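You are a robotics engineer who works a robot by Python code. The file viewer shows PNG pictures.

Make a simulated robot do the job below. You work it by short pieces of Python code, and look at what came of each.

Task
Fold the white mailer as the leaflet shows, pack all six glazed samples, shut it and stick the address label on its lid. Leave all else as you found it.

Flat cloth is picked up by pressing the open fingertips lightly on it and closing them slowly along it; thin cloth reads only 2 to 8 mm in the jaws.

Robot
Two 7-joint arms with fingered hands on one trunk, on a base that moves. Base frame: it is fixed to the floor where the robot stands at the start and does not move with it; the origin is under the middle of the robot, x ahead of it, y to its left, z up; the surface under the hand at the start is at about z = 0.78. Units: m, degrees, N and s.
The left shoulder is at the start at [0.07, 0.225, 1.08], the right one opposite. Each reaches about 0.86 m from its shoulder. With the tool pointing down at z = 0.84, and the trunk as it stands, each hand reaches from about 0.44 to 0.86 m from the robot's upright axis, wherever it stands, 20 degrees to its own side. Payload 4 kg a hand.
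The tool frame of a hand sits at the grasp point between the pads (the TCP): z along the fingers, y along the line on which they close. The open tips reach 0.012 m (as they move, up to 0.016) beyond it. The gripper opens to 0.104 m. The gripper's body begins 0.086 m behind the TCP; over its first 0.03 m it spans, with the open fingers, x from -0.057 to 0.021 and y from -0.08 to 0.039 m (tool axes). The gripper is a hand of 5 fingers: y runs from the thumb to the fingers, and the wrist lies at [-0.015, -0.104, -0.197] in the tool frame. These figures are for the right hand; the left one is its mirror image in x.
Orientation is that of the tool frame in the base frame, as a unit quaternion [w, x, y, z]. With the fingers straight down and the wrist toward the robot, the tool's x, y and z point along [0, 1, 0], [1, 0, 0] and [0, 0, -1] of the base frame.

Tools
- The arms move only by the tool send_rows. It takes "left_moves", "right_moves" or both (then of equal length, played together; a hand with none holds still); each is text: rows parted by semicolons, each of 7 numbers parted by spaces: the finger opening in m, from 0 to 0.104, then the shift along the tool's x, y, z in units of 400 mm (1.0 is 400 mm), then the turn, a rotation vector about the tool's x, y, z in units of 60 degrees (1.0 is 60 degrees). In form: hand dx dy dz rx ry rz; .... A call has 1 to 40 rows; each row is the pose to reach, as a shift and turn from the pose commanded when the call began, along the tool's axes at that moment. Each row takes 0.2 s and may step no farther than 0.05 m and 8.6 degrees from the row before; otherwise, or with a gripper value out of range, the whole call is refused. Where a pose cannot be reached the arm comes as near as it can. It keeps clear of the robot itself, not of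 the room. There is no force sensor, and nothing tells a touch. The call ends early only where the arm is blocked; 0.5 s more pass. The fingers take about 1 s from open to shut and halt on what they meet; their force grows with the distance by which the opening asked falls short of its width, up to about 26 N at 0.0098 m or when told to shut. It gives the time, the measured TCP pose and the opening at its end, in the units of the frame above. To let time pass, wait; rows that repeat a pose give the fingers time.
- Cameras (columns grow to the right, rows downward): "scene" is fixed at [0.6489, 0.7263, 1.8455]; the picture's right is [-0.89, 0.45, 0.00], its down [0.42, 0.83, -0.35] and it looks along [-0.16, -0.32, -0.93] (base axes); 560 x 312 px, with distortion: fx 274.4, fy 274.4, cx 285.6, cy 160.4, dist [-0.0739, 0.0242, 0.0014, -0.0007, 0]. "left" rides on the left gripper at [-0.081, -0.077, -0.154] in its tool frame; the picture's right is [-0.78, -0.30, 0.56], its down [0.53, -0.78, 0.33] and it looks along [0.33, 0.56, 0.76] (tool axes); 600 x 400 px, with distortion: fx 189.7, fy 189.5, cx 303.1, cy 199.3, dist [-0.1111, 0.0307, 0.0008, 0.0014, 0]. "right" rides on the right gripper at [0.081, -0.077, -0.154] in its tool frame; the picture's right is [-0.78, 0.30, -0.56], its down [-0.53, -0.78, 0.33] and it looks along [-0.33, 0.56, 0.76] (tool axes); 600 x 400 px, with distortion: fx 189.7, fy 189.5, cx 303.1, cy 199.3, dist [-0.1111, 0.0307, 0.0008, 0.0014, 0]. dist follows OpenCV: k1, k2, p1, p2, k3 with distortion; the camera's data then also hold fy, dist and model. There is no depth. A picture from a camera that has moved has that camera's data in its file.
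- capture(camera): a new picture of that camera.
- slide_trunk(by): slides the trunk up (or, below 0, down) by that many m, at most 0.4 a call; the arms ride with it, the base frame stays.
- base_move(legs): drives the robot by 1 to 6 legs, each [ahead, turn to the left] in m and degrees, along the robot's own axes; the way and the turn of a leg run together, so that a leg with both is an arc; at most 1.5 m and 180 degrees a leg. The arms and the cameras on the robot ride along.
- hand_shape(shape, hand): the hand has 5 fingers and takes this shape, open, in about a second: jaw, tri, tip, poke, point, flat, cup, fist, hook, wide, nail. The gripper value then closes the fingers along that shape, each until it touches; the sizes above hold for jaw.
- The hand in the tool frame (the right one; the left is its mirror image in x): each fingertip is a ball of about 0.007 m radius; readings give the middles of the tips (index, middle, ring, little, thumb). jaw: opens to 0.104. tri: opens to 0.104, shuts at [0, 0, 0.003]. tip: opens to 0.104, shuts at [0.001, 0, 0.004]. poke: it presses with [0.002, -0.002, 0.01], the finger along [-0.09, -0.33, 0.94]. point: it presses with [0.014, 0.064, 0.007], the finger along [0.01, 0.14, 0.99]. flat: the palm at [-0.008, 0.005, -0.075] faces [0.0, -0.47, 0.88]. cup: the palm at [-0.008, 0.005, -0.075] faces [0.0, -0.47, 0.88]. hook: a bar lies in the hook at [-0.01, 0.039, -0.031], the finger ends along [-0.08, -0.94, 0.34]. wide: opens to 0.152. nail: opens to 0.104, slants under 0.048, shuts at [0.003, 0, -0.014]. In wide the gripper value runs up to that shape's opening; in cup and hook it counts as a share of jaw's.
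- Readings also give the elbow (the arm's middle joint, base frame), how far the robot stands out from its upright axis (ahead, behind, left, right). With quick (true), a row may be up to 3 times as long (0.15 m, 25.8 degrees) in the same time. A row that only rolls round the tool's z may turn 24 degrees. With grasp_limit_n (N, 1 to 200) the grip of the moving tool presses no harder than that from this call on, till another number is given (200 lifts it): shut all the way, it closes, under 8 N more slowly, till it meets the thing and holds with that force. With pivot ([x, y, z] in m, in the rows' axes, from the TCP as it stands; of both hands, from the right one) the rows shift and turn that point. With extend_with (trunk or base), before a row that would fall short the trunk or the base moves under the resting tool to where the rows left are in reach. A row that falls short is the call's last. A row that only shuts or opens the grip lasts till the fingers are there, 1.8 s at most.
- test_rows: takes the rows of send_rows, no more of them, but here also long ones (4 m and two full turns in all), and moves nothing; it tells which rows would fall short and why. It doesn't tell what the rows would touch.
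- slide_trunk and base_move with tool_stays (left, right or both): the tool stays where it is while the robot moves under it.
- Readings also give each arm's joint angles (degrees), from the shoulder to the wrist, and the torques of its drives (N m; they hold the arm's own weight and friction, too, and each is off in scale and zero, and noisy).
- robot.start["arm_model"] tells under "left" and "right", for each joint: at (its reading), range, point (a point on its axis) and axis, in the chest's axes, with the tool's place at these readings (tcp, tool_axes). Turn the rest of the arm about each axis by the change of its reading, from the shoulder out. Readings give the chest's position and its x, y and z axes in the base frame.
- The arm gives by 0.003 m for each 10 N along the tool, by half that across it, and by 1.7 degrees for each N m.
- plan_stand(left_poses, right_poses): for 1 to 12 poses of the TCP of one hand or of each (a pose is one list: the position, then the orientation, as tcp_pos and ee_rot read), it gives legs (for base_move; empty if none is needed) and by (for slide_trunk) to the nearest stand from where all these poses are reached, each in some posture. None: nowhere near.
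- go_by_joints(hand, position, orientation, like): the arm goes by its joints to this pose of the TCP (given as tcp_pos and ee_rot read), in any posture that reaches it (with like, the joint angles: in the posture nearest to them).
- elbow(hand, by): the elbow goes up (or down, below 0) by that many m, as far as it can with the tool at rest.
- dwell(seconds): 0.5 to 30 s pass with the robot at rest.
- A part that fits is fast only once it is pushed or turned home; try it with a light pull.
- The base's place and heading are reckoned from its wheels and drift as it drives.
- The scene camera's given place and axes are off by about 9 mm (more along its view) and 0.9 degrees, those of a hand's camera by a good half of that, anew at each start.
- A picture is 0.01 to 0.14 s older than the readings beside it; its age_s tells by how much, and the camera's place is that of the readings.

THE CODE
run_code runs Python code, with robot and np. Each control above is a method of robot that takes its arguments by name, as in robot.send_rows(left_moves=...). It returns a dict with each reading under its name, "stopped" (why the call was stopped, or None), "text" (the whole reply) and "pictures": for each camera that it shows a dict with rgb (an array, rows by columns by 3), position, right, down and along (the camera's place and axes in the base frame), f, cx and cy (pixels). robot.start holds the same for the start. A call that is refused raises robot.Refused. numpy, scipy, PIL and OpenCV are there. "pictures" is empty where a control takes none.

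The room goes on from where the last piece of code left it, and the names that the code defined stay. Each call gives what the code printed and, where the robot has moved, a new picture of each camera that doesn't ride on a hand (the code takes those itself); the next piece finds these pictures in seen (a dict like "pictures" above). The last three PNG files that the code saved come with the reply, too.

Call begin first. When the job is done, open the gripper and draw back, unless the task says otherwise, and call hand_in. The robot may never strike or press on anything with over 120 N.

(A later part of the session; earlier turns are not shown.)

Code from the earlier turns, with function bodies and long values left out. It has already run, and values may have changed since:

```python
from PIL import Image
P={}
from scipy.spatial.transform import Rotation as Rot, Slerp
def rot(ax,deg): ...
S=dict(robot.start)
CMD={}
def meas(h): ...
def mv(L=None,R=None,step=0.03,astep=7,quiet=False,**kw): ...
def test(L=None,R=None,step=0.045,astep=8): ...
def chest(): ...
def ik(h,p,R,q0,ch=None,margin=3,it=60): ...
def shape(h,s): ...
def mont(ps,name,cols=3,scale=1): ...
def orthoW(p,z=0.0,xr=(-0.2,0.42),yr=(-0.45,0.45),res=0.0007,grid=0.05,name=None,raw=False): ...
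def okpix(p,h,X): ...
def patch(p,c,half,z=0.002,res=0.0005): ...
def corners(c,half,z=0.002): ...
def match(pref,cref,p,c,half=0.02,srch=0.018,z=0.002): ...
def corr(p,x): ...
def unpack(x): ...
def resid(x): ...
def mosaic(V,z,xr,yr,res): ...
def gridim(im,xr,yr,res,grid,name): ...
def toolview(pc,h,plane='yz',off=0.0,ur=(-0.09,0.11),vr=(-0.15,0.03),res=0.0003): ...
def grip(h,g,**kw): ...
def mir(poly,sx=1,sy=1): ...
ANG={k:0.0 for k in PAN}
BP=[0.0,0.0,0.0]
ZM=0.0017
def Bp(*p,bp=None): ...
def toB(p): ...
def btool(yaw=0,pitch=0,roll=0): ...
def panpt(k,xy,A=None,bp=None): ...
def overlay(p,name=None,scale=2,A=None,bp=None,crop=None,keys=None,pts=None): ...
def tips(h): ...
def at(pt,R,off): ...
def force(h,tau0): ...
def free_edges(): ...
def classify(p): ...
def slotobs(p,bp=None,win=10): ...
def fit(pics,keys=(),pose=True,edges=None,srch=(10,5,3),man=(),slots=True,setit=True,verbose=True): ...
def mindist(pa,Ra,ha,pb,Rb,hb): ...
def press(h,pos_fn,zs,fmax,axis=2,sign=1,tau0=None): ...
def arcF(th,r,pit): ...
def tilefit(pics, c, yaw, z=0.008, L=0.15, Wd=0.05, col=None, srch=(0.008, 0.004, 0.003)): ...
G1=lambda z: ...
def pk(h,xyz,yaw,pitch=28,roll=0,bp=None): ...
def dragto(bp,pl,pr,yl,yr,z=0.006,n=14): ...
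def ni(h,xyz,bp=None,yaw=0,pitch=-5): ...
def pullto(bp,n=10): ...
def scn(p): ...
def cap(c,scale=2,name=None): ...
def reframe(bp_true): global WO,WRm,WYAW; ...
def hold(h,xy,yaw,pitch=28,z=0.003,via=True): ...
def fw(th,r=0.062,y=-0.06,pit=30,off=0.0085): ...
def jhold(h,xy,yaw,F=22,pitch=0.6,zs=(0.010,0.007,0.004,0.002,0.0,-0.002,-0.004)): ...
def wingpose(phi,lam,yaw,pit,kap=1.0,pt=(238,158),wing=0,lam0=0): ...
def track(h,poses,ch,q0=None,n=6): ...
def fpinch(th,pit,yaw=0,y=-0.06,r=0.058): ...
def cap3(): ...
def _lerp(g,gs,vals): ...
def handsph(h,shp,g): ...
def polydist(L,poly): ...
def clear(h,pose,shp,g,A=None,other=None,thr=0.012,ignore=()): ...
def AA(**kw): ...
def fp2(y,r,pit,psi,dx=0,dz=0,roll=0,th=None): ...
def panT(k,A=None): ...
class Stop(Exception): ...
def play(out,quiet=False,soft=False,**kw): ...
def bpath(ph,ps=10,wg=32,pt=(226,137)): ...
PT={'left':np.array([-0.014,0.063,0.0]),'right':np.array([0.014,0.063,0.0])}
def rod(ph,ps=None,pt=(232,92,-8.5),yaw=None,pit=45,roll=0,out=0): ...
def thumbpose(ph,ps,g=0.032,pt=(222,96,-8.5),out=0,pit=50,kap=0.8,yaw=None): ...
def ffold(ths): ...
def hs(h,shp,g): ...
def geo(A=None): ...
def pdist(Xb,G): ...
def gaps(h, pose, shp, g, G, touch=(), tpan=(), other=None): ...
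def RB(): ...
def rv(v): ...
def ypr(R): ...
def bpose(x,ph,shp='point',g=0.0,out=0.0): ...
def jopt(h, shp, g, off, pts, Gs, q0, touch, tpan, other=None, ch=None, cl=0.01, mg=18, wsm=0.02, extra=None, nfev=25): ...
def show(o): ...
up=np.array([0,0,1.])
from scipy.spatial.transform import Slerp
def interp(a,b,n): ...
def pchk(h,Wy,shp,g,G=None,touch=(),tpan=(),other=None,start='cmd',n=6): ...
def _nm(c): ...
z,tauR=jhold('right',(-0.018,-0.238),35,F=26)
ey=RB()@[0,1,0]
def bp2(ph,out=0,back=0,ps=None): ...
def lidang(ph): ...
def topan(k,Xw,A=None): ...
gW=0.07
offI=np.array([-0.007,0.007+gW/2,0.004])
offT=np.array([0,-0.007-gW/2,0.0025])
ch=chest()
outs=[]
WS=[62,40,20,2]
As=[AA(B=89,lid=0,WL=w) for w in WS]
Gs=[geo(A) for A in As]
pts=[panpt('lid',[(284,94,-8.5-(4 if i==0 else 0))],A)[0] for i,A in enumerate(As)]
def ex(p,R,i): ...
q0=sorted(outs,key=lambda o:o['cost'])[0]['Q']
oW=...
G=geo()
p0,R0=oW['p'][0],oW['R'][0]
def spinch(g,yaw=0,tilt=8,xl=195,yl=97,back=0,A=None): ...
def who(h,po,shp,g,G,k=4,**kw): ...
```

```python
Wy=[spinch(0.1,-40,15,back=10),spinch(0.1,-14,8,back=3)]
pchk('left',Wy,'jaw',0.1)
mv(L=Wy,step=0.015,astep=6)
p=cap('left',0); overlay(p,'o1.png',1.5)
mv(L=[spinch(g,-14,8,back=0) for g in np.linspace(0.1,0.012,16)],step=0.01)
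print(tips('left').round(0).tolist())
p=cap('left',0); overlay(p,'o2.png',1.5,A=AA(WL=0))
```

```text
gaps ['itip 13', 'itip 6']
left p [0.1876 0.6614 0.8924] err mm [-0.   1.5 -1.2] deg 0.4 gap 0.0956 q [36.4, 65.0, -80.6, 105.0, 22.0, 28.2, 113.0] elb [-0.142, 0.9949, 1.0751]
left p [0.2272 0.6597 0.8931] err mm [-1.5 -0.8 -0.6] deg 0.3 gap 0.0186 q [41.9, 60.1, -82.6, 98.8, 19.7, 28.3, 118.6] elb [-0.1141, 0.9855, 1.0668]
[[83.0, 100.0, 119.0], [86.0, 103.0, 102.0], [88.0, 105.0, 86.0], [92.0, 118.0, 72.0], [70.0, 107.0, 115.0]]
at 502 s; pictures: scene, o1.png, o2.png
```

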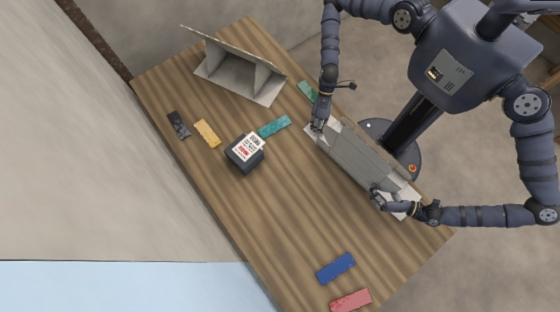

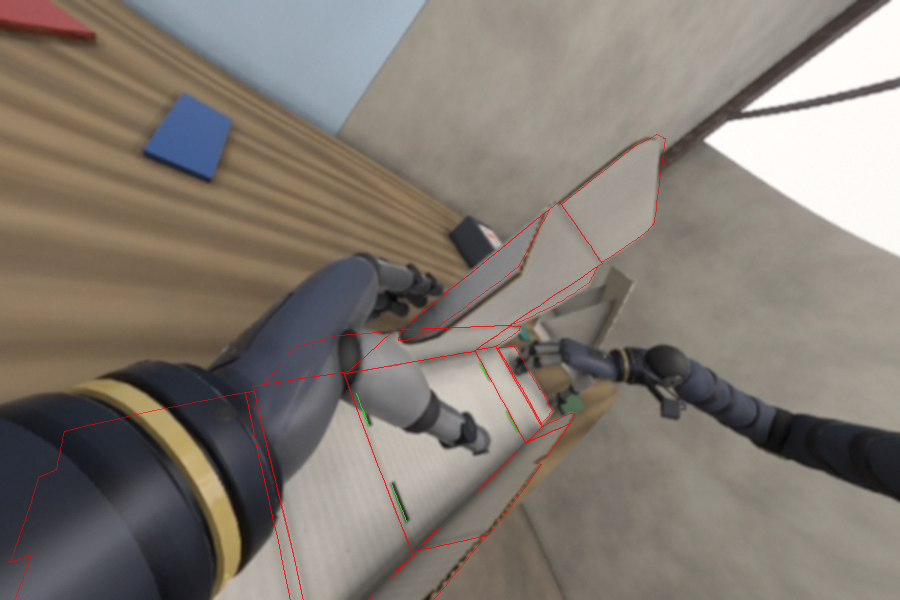

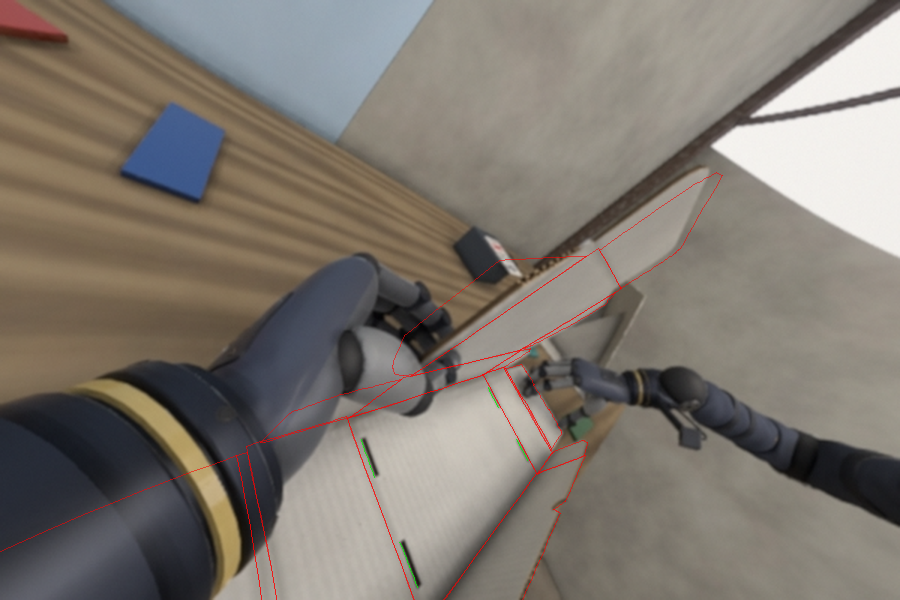

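```python
print(S['left_fingertips'],S['left_finger_gap'])
p=cap('left',0); print(S['left_fingertips'],S['left_finger_gap'],tips('left').round(0).tolist())
Image.fromarray(p['rgb'][90:330,200:500]).resize((1200,960),Image.LANCZOS).save('z.png')
pics=cap3(); fit(pics,('B','lid'),pose=False,srch=(6,3))
ims=[overlay(p,None,3,A=AA(WL=w),keys=['WL','lid','T'],crop=(220,100,500,290)) for w in (0,8,16,24)]
I=Image.new('RGB',(1680,1140)); [I.paste(im,((i%2)*840,(i//2)*570)) for i,im in enumerate(ims)]; I.save('o1.png')
overlay(P['right'],'o2.png',2)
```

```text
[[-0.0059, 0.0105, 0.0013], [0.011, 0.0122, 0.0003], [0.0279, 0.013, -0.0002], [0.0431, 0.0148, -0.0113], [-0.0015, -0.0041, -0.002]] 0.0186
[[-0.0059, 0.0105, 0.0013], [0.011, 0.0122, 0.0003], [0.0279, 0.013, -0.0002], [0.0431, 0.0148, -0.0113], [-0.0015, -0.0041, -0.002]] 0.0186 [[83.0, 100.0, 119.0], [86.0, 103.0, 102.0], [88.0, 105.0, 86.0], [92.0, 118.0, 72.0], [70.0, 107.0, 115.0]]
fit pose [-185.5   19.8    2.5] {'B': np.float64(84.8), 'lid': np.float64(7.0)} edges 132 slots 0 med px 0.39
at 503 s; pictures: z.png, o1.png, o2.png
```

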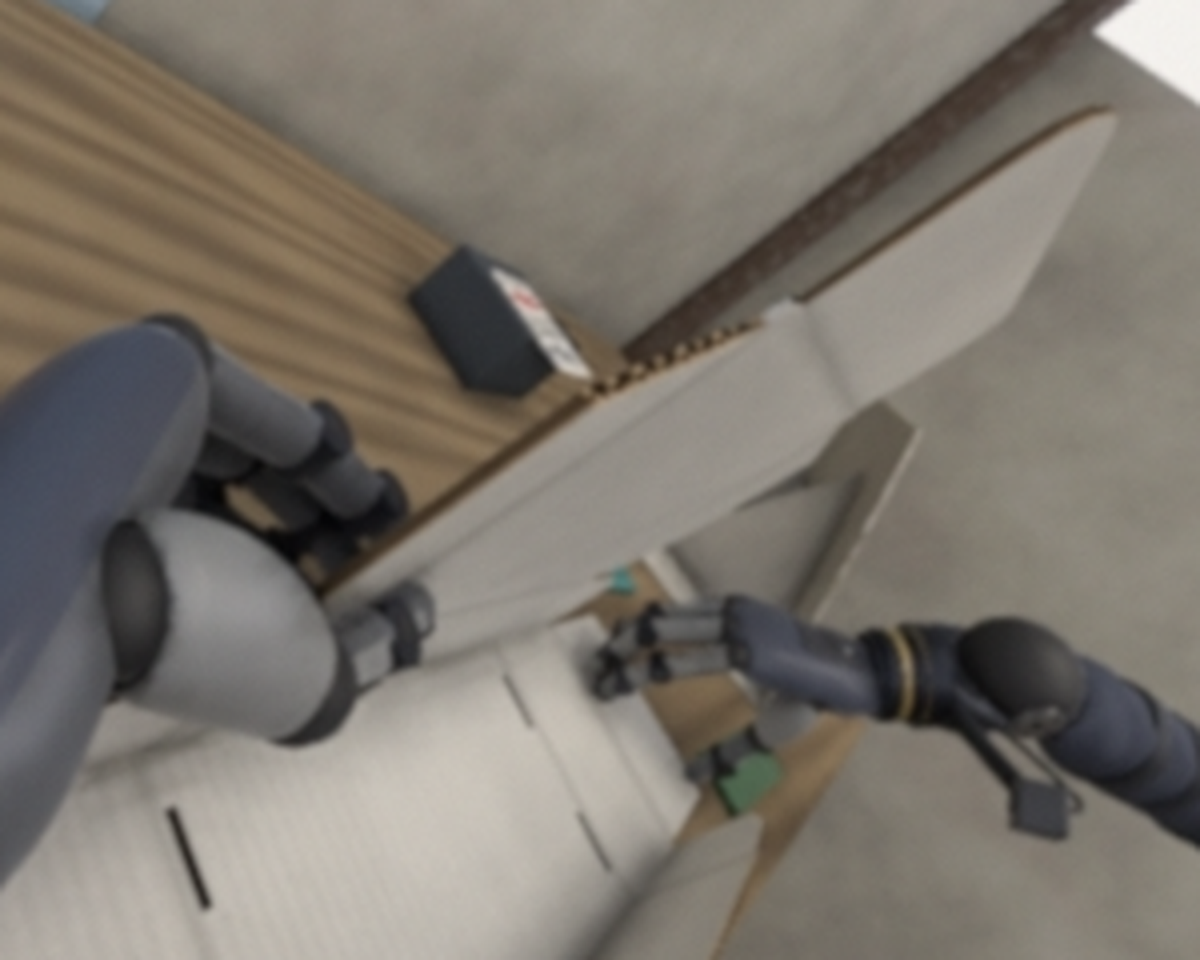

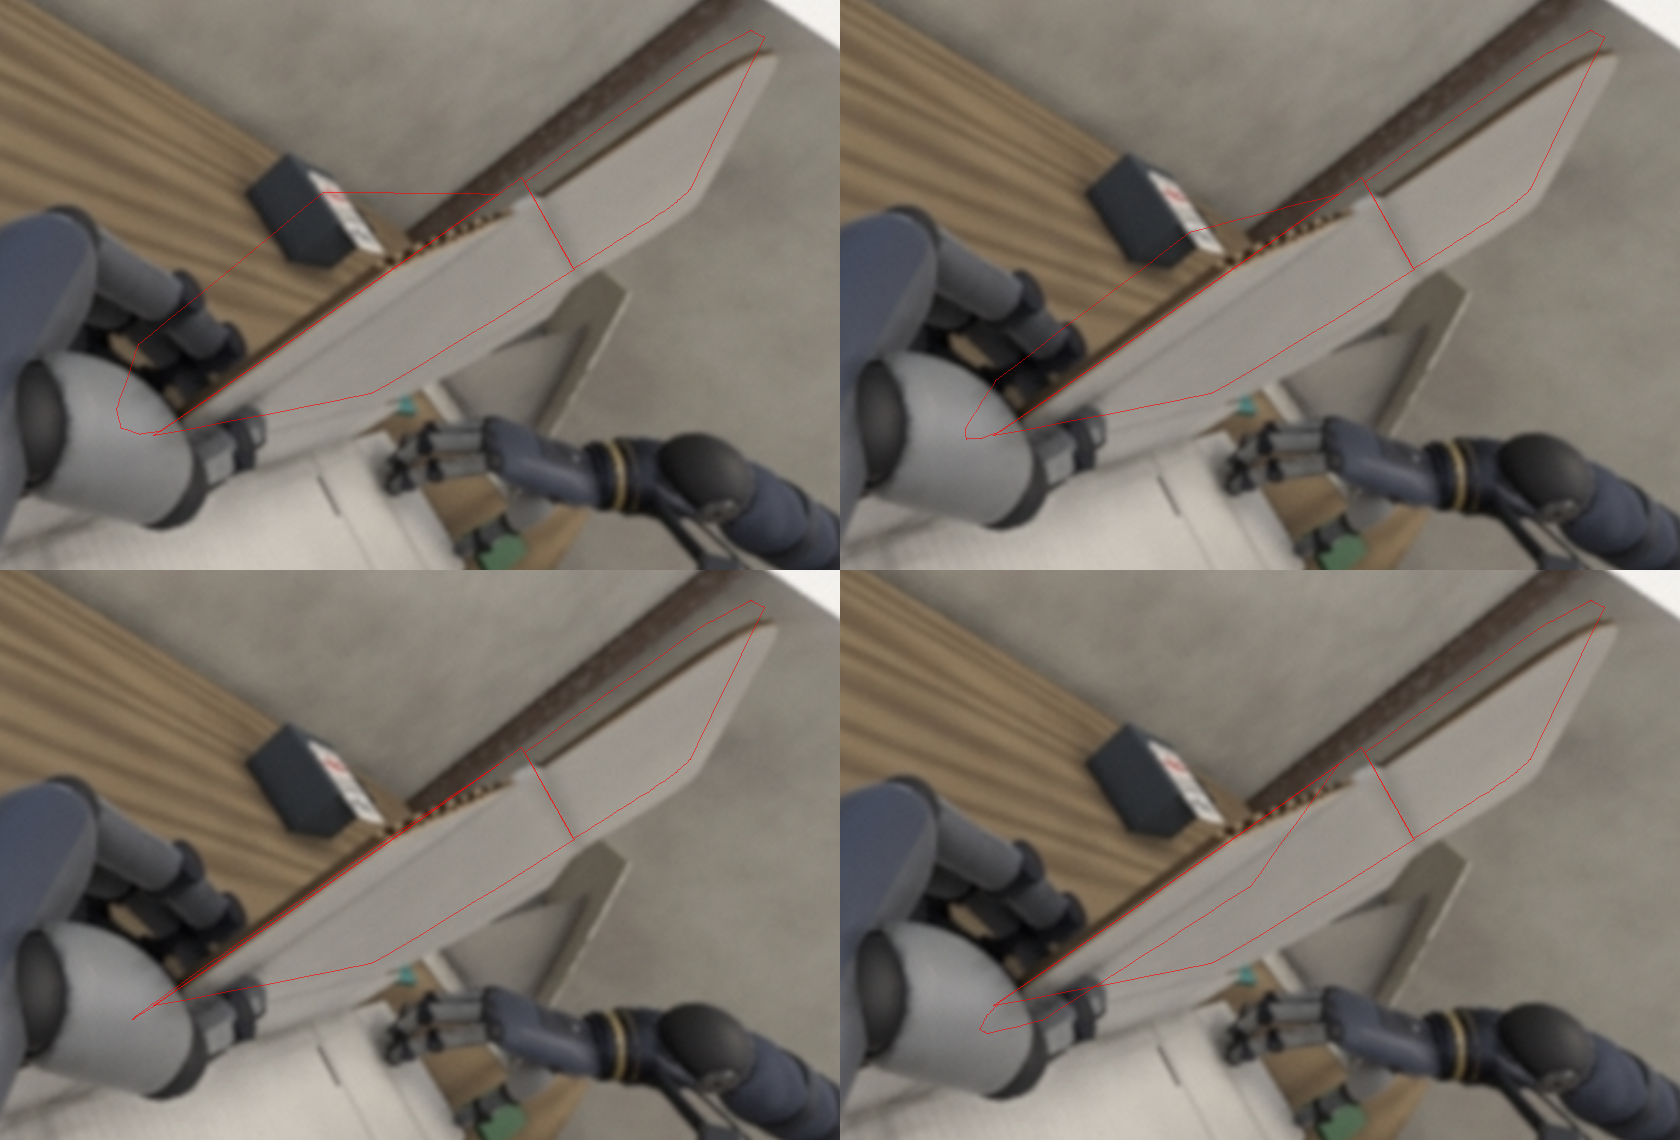

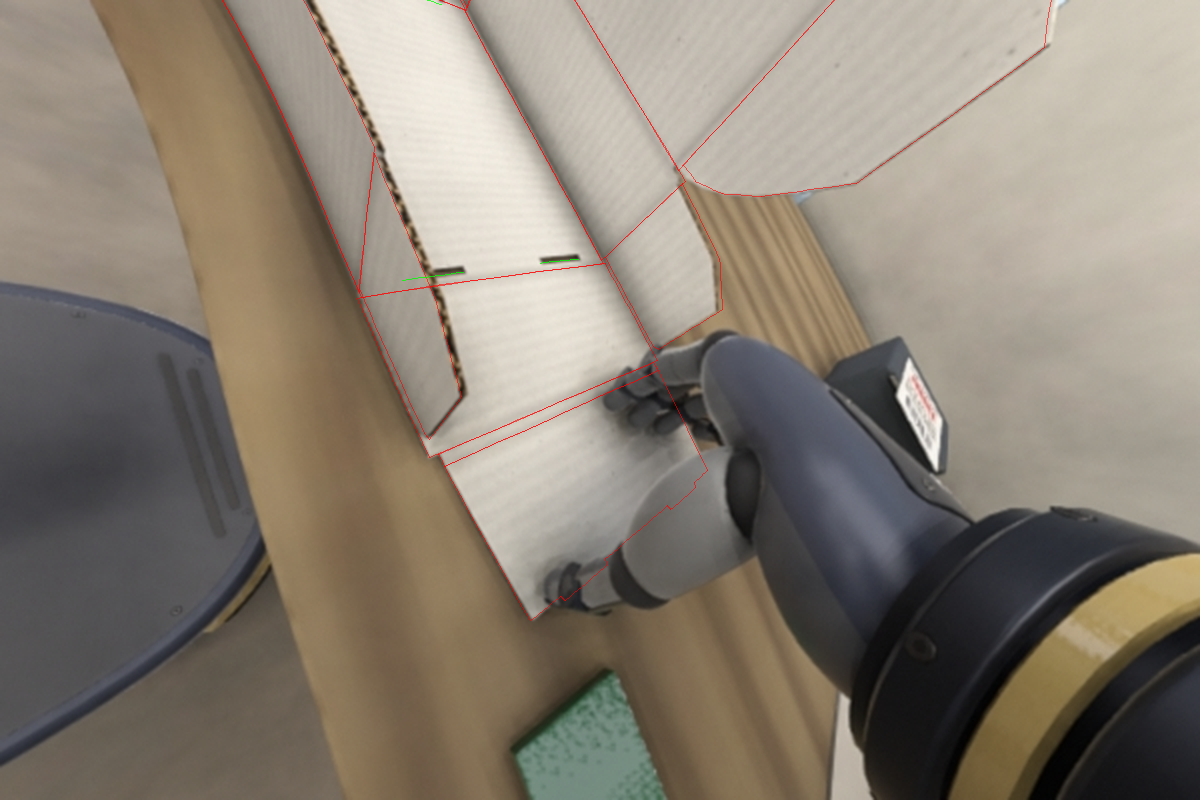

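```python
ANG.update(B=89.5,lid=1.5,WL=10)
p0,R0=CMD['left'][:2]; c=p0+R0@np.array([-0.003,0.003,0.0]); ex_=RB()@[1,0,0]
Wy=[]
for a in (4,8,12,16):
    Rz=rot([0,0,1],-a); Wy.append((c+Rz@(p0-c)+ex_*0.005*a/16,Rz@R0))
mv(L=Wy,step=0.005,astep=3)
print(tips('left').round(0).tolist())
pics=cap3(); p=P['left']
ims=[overlay(p,None,3,A=AA(WL=w,B=87.5,lid=1),keys=['WL','lid','T'],crop=(220,80,500,270)) for w in (-8,-3,2,7)]
I=Image.new('RGB',(1680,1140)); [I.paste(im,((i%2)*840,(i//2)*570)) for i,im in enumerate(ims)]; I.save('o1.png')
overlay(P['right'],'o2.png',2,A=AA(B=87.5,lid=1))
```

```text
left p [0.2322 0.6637 0.893 ] err mm [-1.5  1.  -0.7] deg 0.3 gap 0.009 q [57.1, 53.5, -96.5, 84.7, 7.2, 46.5, 133.6] elb [-0.0551, 0.9737, 1.0849]
[[85.0, 98.0, 119.0], [89.0, 100.0, 101.0], [88.0, 107.0, 85.0], [94.0, 119.0, 72.0], [66.0, 112.0, 112.0]]
at 505 s; pictures: scene, o1.png, o2.png
```

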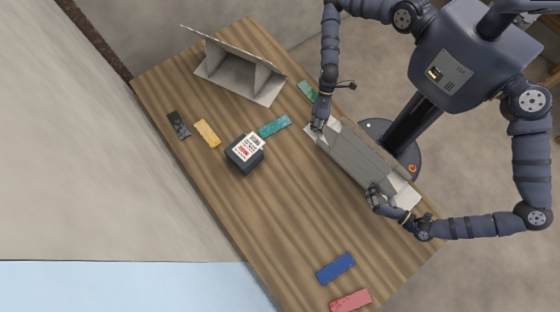

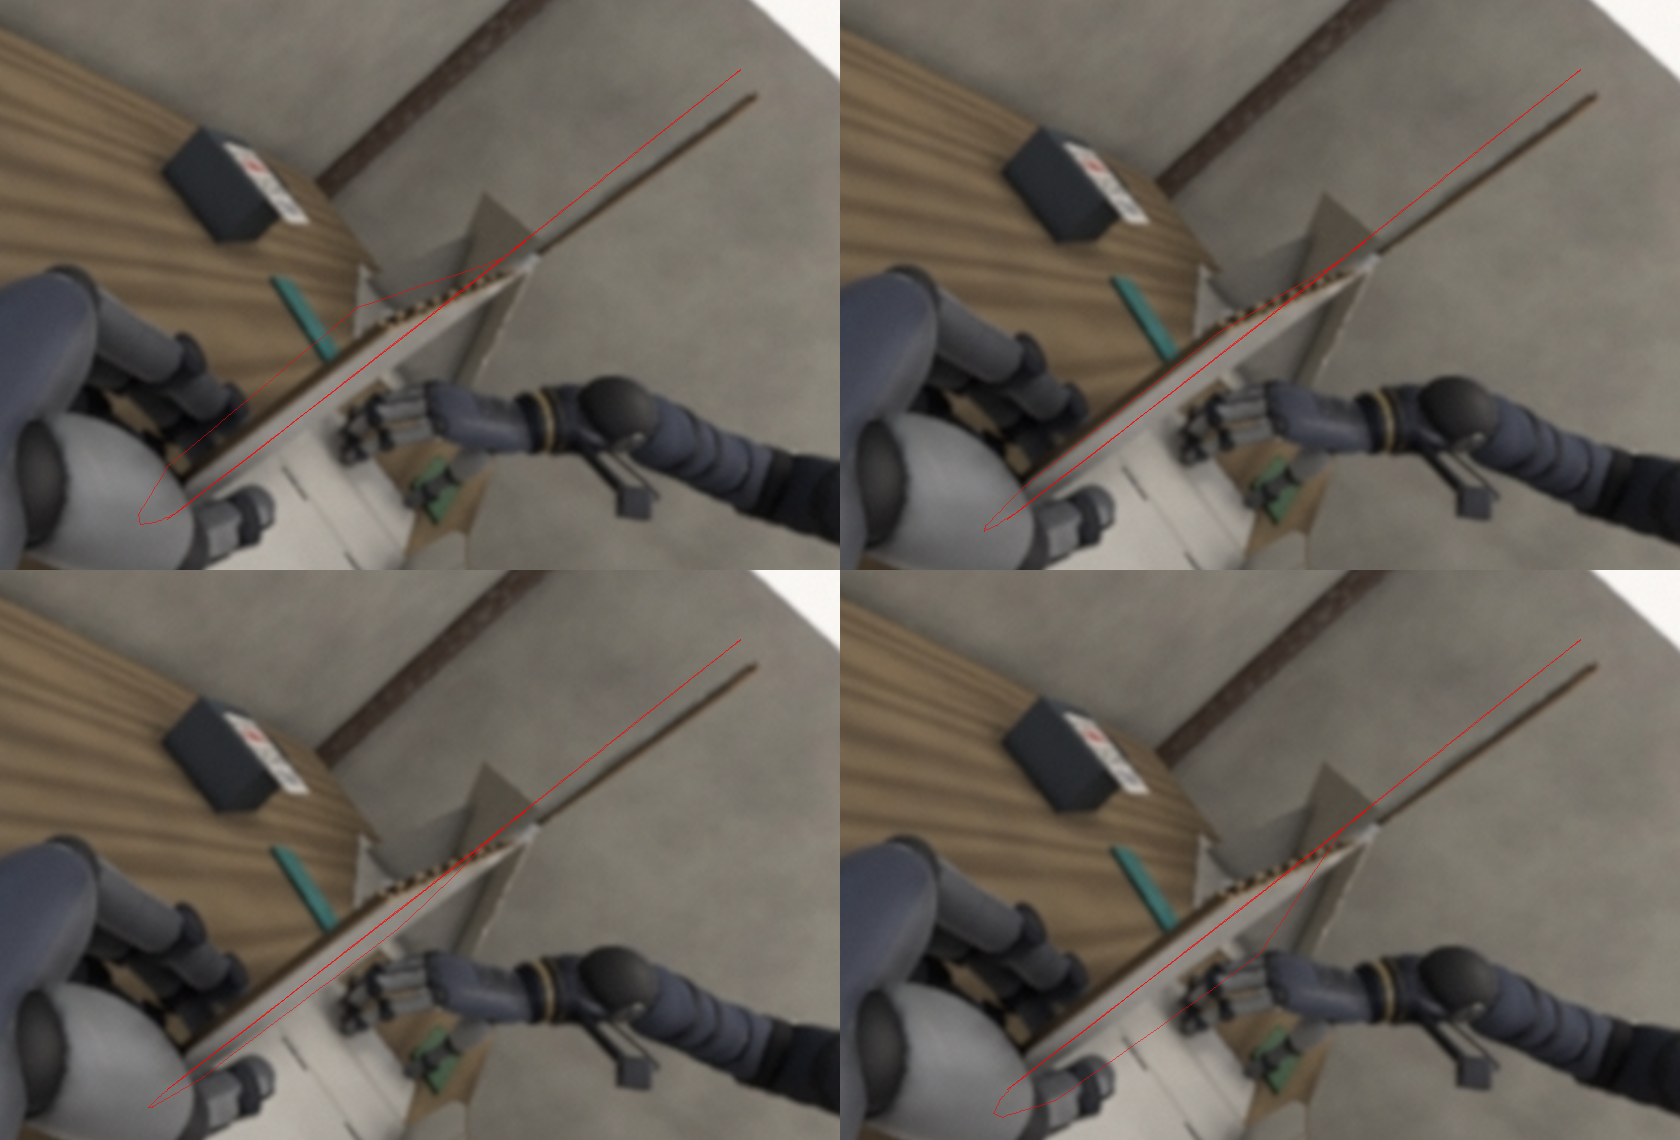

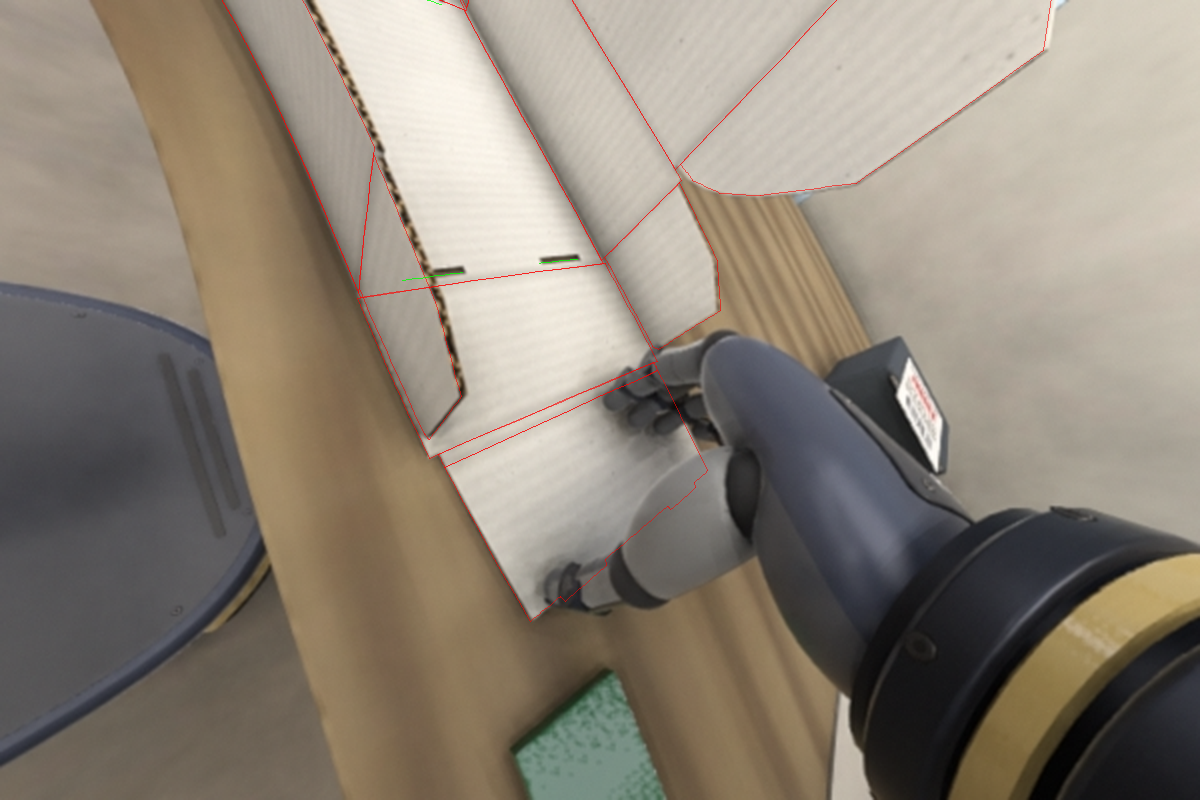

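```python
p0,R0=CMD['left'][:2]; c=p0+R0@np.array([-0.003,0.003,0.0]); Rz=rot([0,0,1],10)
p1=c+Rz@(p0-c); R1=Rz@R0
mv(L=[(p1,R1),(p1+ex_*0.005,R1)],step=0.003,astep=3)
print(tips('left').round(0).tolist())
mv(L=[(p1+ex_*0.002,R1,0.03),(p1+ex_*0.002,R1,0.06),(p1+ex_*0.002,R1,0.06)],quiet=True)
mv(L=[(p1+ex_*0.002+ey*0.11,R1)],step=0.02)
ANG.update(B=88,lid=1,WL=-2); pics=cap3(); fit(pics,('B','lid','F'),srch=(6,4,3))
overlay(P['left'],'o_left.png',2); overlay(P['right'],'o_right.png',2)
```

```text
left p [0.2367 0.6636 0.8925] err mm [-1.7  0.  -1.2] deg 0.4 gap 0.009 q [50.7, 57.2, -90.7, 91.9, 14.4, 36.1, 126.2] elb [-0.0848, 0.9821, 1.0754]
[[90.0, 98.0, 118.0], [94.0, 100.0, 101.0], [92.0, 107.0, 84.0], [97.0, 120.0, 72.0], [70.0, 108.0, 112.0]]
left p [0.2038 0.7717 0.8933] err mm [-1.6  3.2 -0.4] deg 0.3 gap 0.059 q [50.8, 66.1, -92.0, 83.9, 11.5, 52.8, 130.0] elb [-0.1202, 0.9999, 1.1018]
fit pose [-185.4   19.     2.5] {'B': np.float64(88.7), 'lid': np.float64(-2.3), 'F': np.float64(89.2)} edges 130 slots 0 med px 0.51
at 509 s; pictures: scene, o_left.png, o_right.png
```

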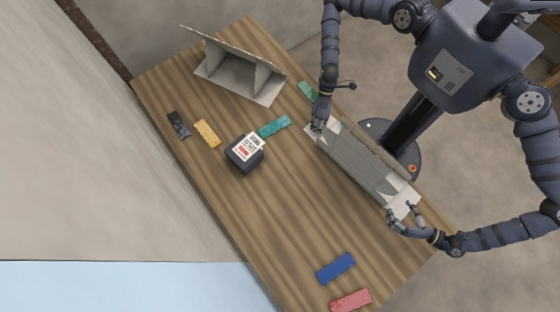

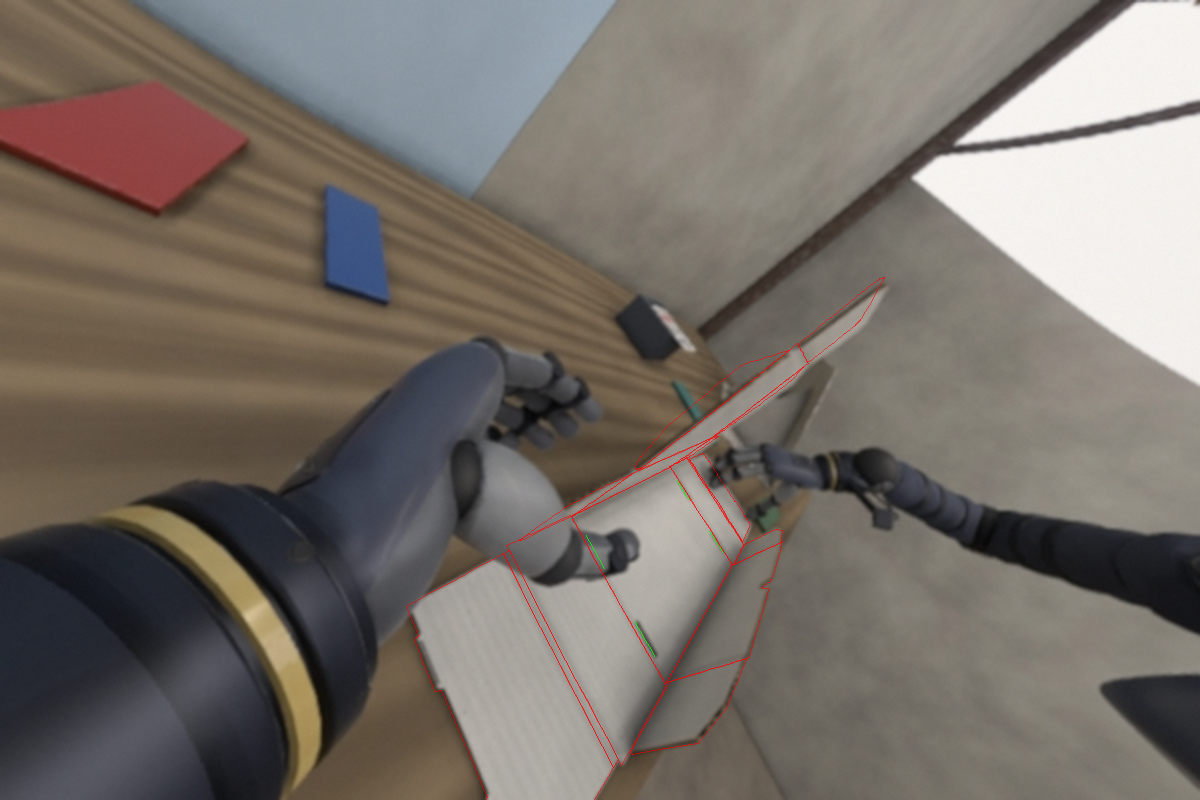

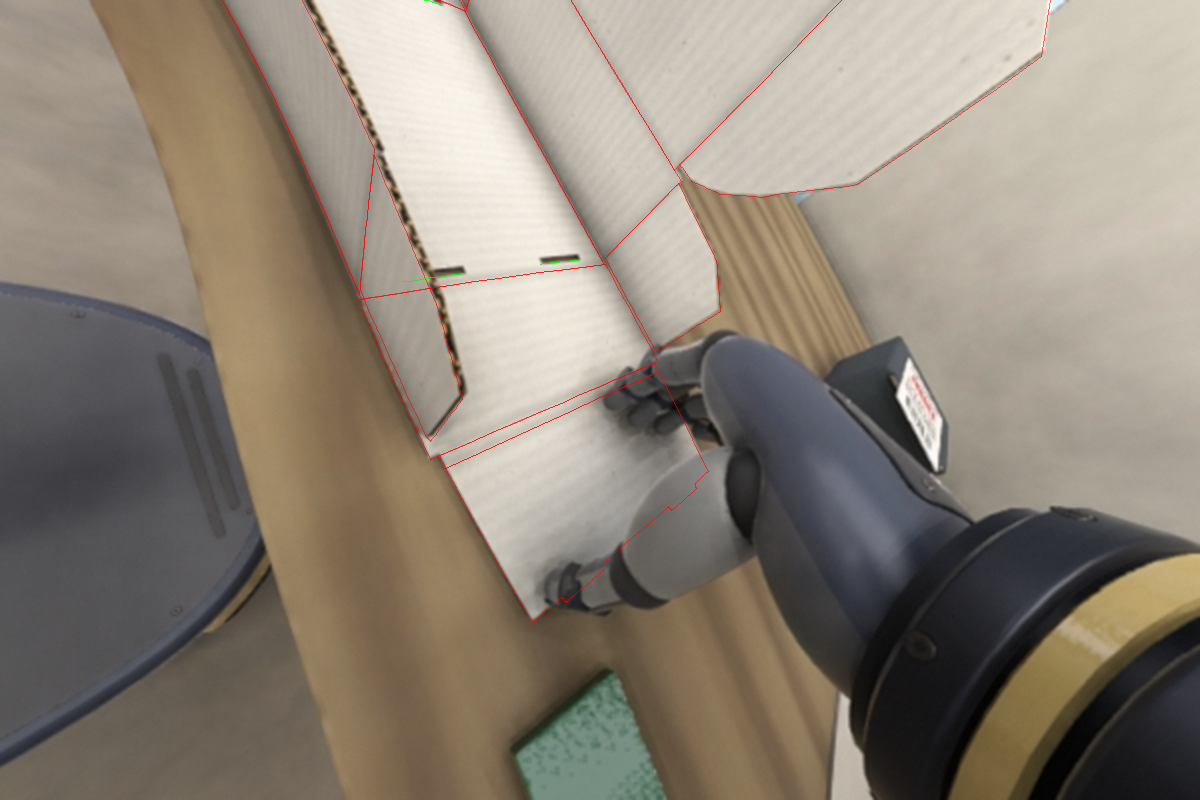

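```python
ANG.update(B=88.7,lid=-1,WL=3,F=89.3); BP[:]=[-0.1855,0.0195,2.5]
THS=[0,35,70,105,140]
def earpt(k,th,A=None,back=0,zz=15):
    A=dict(A or ANG); A[k]=th; sx=1 if k[0]=='B' else -1; sy=1 if k[1]=='L' else -1
    return panpt(k,[(sx*(76.5+zz),sy*(117.5+np.interp(th,[0,140],[56,62])),-8.3-back)],A)[0],A
def earplan(h,k,A=None,other=None,starts=((-90,40,0),(-60,35,0),(-120,40,0),(-30,30,0)),q0=None):
    pa=[earpt(k,t,A) for t in THS]; pts=[x[0] for x in pa]; Gs=[geo(x[1]) for x in pa]; outs=[]; s=1 if h=='left' else -1
    for y,p_,r_ in starts:
        R=btool(s*y,p_,s*r_); q,e=ik(h,at(pts[2],R,PT[h]),R,q0 or [30,45,-60,100,20,-20,30],None,10)
        outs.append(jopt(h,'point',0.0,PT[h],pts,Gs,q,('itip','i2'),(k,'OL','OR','base','table'),other=other,cl=0.014,wsm=0.04,nfev=20))
    return sorted(outs,key=lambda o:o['cost'])
oth=(meas('right'),'jaw',0.08)
oBL=earplan('left','BL',other=oth); [show(o) for o in oBL[:2]]
oFL=earplan('left','FL',A=AA(BL=97),other=oth); [show(o) for o in oFL[:2]]
```

```text
cost 17.3 gap [11, 12, 11, 10, 9] ['i1', 'i1', 'i1', 'i1', 'i1']
     [  68.   51. -106.   69.  -30.   61.  105.] ypr [-77.   8. -30.]
     [  71.   57. -113.   81.  -24.   52.   97.] ypr [-78.  12. -26.]
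     [  72.   60. -117.   92.  -20.   40.   86.] ypr [-80.  16. -18.]
     [  69.   62. -116.  102.  -14.   24.   72.] ypr [-78.  20.  -9.]
     [  62.   62. -110.  112.   -8.    0.   59.] ypr [-70.  19.   4.]
cost 96.2 gap [3, 8, 13, 12, 9] ['i1', 'i1', 'i1', 'i1', 'i1']
     [ 14.  70. -56. 111.   7.   3. -20.] ypr [-92.   4.  56.]
     [ 17.  74. -65. 115.  40.  -4.  32.] ypr [-38.  16. -17.]
     [ 21.  74. -69. 121.  40. -11.  52.] ypr [-26.   4. -32.]
     [ 22.  69. -71. 122.  28. -14.  59.] ypr [-30.   7. -30.]
     [ 23.  63. -72. 120.   9. -16.  60.] ypr [-42.  17. -17.]
cost 19.8 gap [10, 10, 10, 10, 11] ['i1', 'i1', 'i1', 'i1', 'i1']
     [  63.   84. -119.  124.  -17.   11.   15.] ypr [-102.    8.   34.]
     [  70.   78. -121.  116.  -16.   17.   27.] ypr [-96.  14.  26.]
     [  74.   70. -124.  109.  -10.   21.   44.] ypr [-88.  19.  11.]
     [  76.   62. -127.  106.   -5.   22.   61.] ypr [-81.  20.  -8.]
     [  78.   58. -131.  110.   -3.   15.   77.] ypr [-72.  15. -20.]
cost 25.0 gap [11, 10, 10, 11, 10] ['i1', 'i1', 'i1', 'i1', 'i1']
     [-36.  80. -22. 126. -11.   7.   4.] ypr [-89.  12.  37.]
     [-16.  80. -39. 124.   4.   1.  19.] ypr [-68.  18.  15.]
     [  5.  76. -59. 122.  18.  -1.  33.] ypr [-53.  19.  -6.]
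     [ 30.  72. -83. 120.  23.  -2.  38.] ypr [-54.  18. -14.]
     [  56.   66. -110.  117.   23.    3.   36.] ypr [-66.  20. -10.]
at 509 s; pictures: none, as the robot has not moved
```

```python
def earpose(h,k,o,th,back=0,dz=0,A=None):
    R=Slerp(THS,Rot.from_matrix(o['R']))(np.clip(th,0,140)).as_matrix(); q,A2=earpt(k,th,A,back)
    return (at(q+[0,0,dz],R,PT[h]),R),A2
def earchk(h,k,o,A=None):
    r=[]
    for th in range(0,141,10):
        po,A2=earpose(h,k,o,th,A=A); d=gaps(h,po,'point',0.0,geo(A2),('itip','i2'),(k,'OL','OR','base','table')); r.append('%s %.0f'%(hs(h,'point',0.0)[0][d.argmin()],d.min()*1000))
    print(r)
o=oBL[0]; earchk('left','BL',o)
mv(L=[(Bp(0.10,0.27,0.13),btool(-50,5,-45))],quiet=True)
shape('left','point'); CMD['left'][2]=0.0
p0,R0=earpose('left','BL',o,0,back=8)[0]
Wy=[(p0+ey*0.06+up*0.05,R0),(p0+ey*0.04+up*0.005,R0),(p0,R0)]
pchk('left',Wy,'point',0.0); r=test(L=Wy+[earpose('left','BL',o,t)[0] for t in range(0,141,10)])
mv(L=Wy,step=0.02); print(tips('left').round(0).tolist())
p=cap('left',0); overlay(p,'o_left.png',2)
```

```text
['i1 10', 'i1 11', 'i1 11', 'i1 11', 'i1 11', 'i1 11', 'i1 11', 'i1 10', 'i1 10', 'i1 9', 'i1 9', 'i1 8', 'i1 8', 'i1 7', 'i1 7']
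left point 0.0001 [[-0.0142, 0.0652, -0.0013], [0.0099, -0.0064, -0.0544], [0.0254, -0.0096, -0.059], [0.0381, -0.0098, -0.0608], [-0.0168, 0.0384, -0.0247]]
gaps ['itip 38', 'itip 14', 'itip 8']
22 rows: every row is in reach
left fingertips at the last pose, as now bent (base frame): [[0.194, 0.619, 0.799], [0.162, 0.701, 0.828], [0.172, 0.713, 0.832], [0.182, 0.721, 0.834], [0.172, 0.643, 0.813]]
left p [0.2034 0.7898 0.7816] err mm [0.  0.6 0.1] deg 0.2 gap 0.0961 q [64.2, 50.3, -99.1, 67.1, -34.3, 63.7, 106.9] elb [-0.0276, 0.9689, 1.0995]
[[93.0, 174.0, 17.0], [119.0, 260.0, 44.0], [133.0, 267.0, 42.0], [146.0, 269.0, 38.0], [93.0, 210.0, 37.0]]
at 515 s; pictures: scene, o_left.png
```

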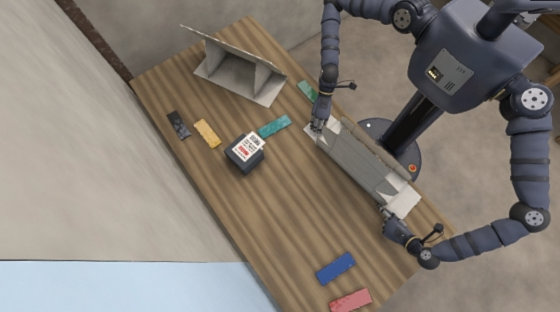

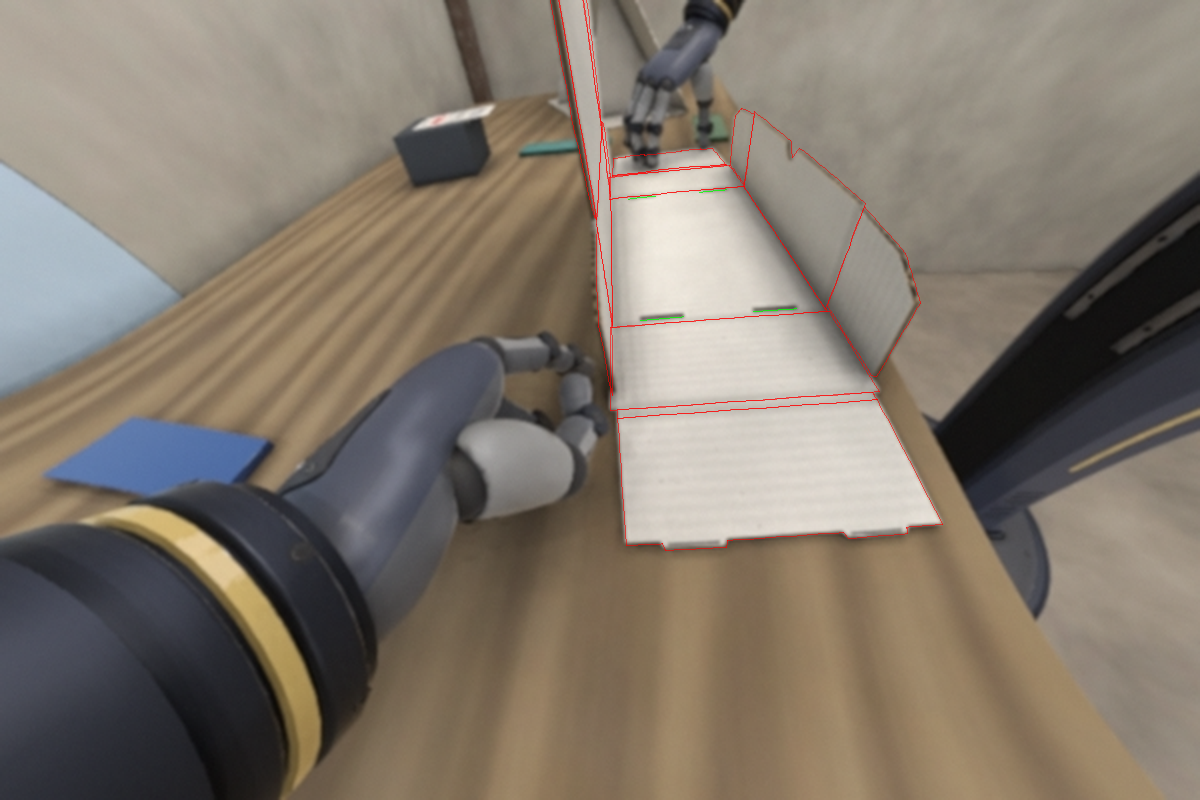

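```python
tauL=np.array(S['left_joint torques'])
mv(L=[earpose('left','BL',o,t)[0] for t in range(0,81,8)],step=0.012,quiet=True)
print(force('left',tauL).round(1),force('right',tauR).round(1),tips('left').round(0).tolist())
ANG['BL']=80; pics=cap3(); fit(pics,('B','BL'),srch=(8,4,3))
overlay(P['left'],'o_left.png',2); overlay(P['right'],'o_right.png',2)
```

```text
[ 2.4 -0.6  1.7] [-4.9 -4.  27.5] [[21.0, 139.0, 19.0], [38.0, 226.0, 44.0], [52.0, 233.0, 45.0], [65.0, 236.0, 45.0], [15.0, 175.0, 35.0]]
fit pose [-185.4   19.     2.6] {'B': np.float64(89.3), 'BL': np.float64(147.1)} edges 145 slots 1 med px 0.55
at 518 s; pictures: scene, o_left.png, o_right.png
```

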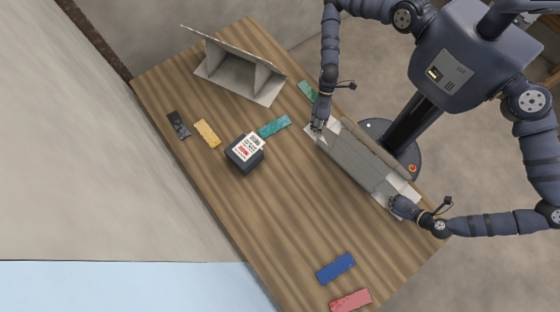

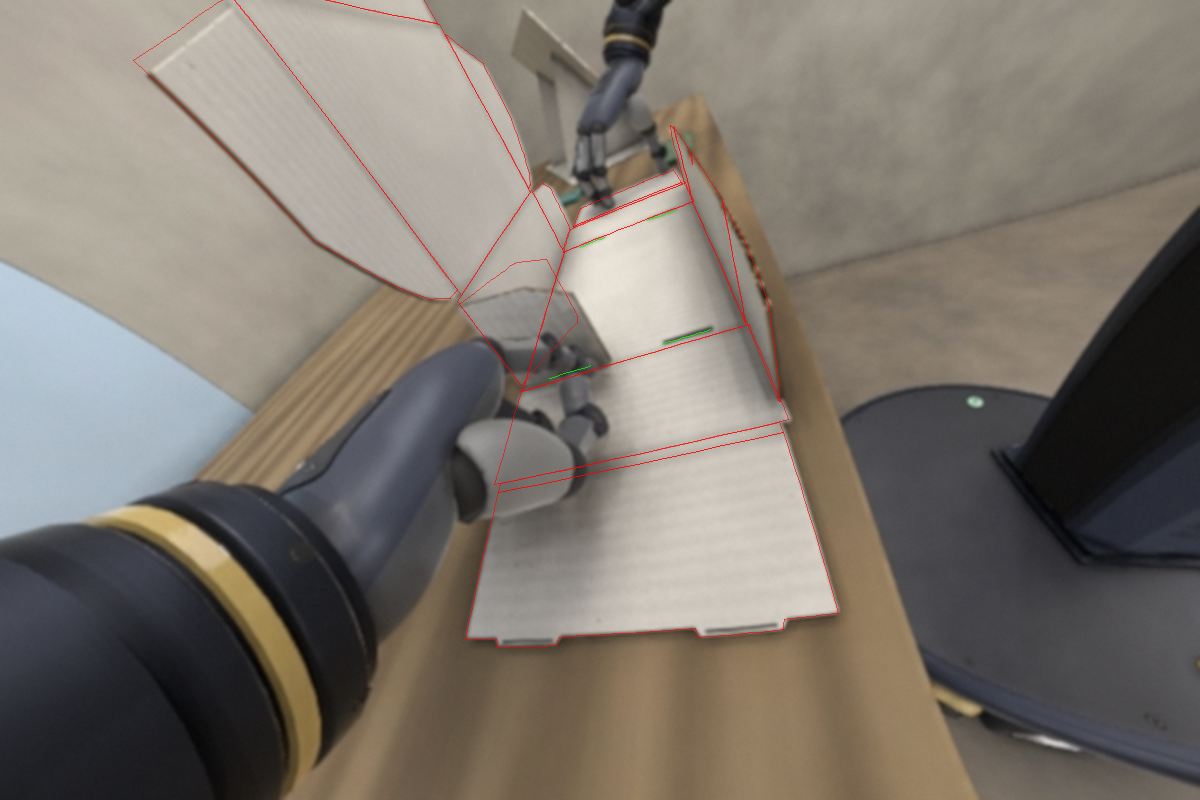

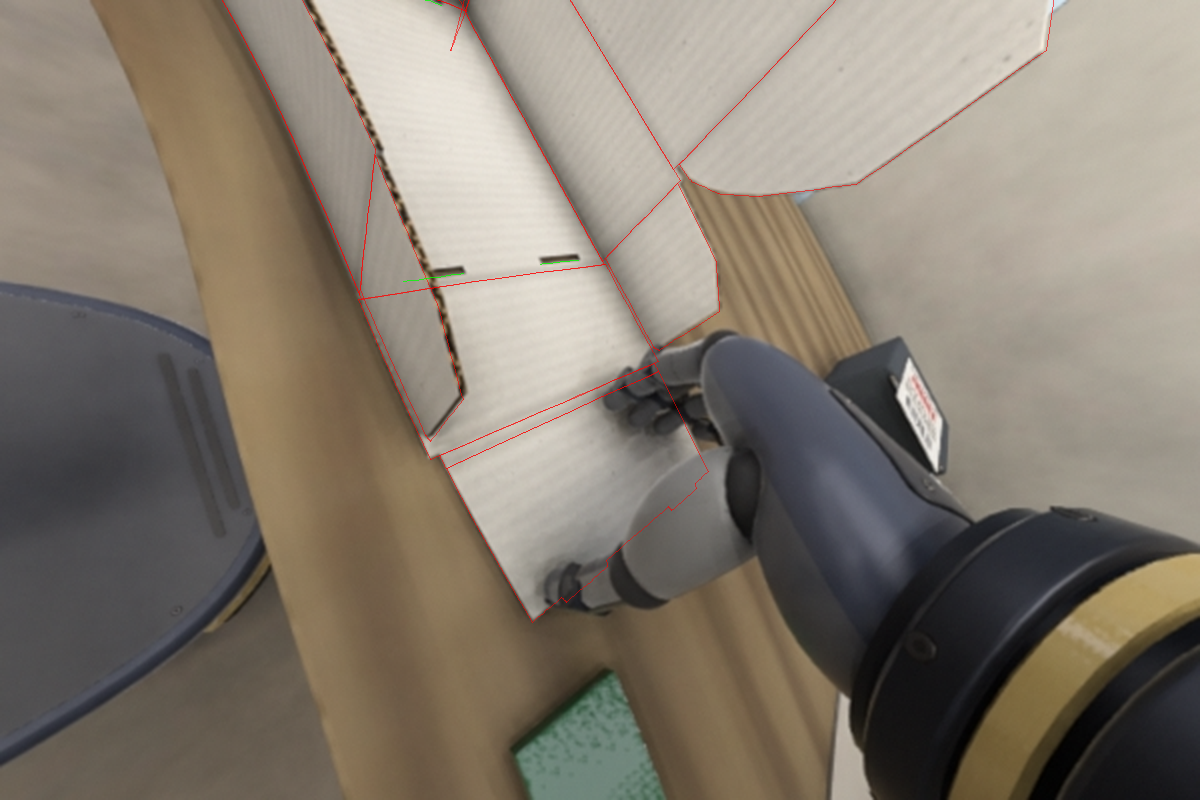

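```python
ANG['BL']=80
mv(L=[earpose('left','BL',o,t)[0] for t in np.linspace(86,135,8)],step=0.012,quiet=True)
print(force('left',tauL).round(1),force('right',tauR).round(1),tips('left').round(0).tolist())
ANG['BL']=135; pics=cap3(); fit(pics,('B',),srch=(8,4,3)); overlay(P['left'],'o1.png',2)
mv(L=[earpose('left','BL',o,t)[0] for t in np.linspace(128,72,9)],step=0.012,quiet=True)
ANG['BL']=95; pics=cap3(); fit(pics,('B',),srch=(8,4,3))
def multi(p,key,vals,crop,scale=3,keys=None,name='m.png',cols=2):
    ims=[overlay(p,None,scale,A=AA(**{key:w}),keys=keys or [key],crop=crop) for w in vals]; w_,h_=ims[0].size
    I=Image.new('RGB',(w_*cols,h_*((len(ims)+cols-1)//cols))); [I.paste(im,((i%cols)*w_,(i//cols)*h_)) for i,im in enumerate(ims)]; I.save(name)
multi(P['left'],'BL',(85,95,105,115),(200,90,400,240),4)
```

```text
[0.4 0.8 3. ] [-5.1 -3.9 28.3] [[27.0, 81.0, 15.0], [22.0, 168.0, 47.0], [34.0, 177.0, 53.0], [46.0, 182.0, 57.0], [11.0, 116.0, 31.0]]
fit pose [-185.9   19.2    2.5] {'B': np.float64(87.4)} edges 180 slots 0 med px 0.48
fit pose [-184.5   18.8    2.1] {'B': np.float64(84.5)} edges 150 slots 1 med px 0.43
at 522 s; pictures: scene, o1.png, m.png
```

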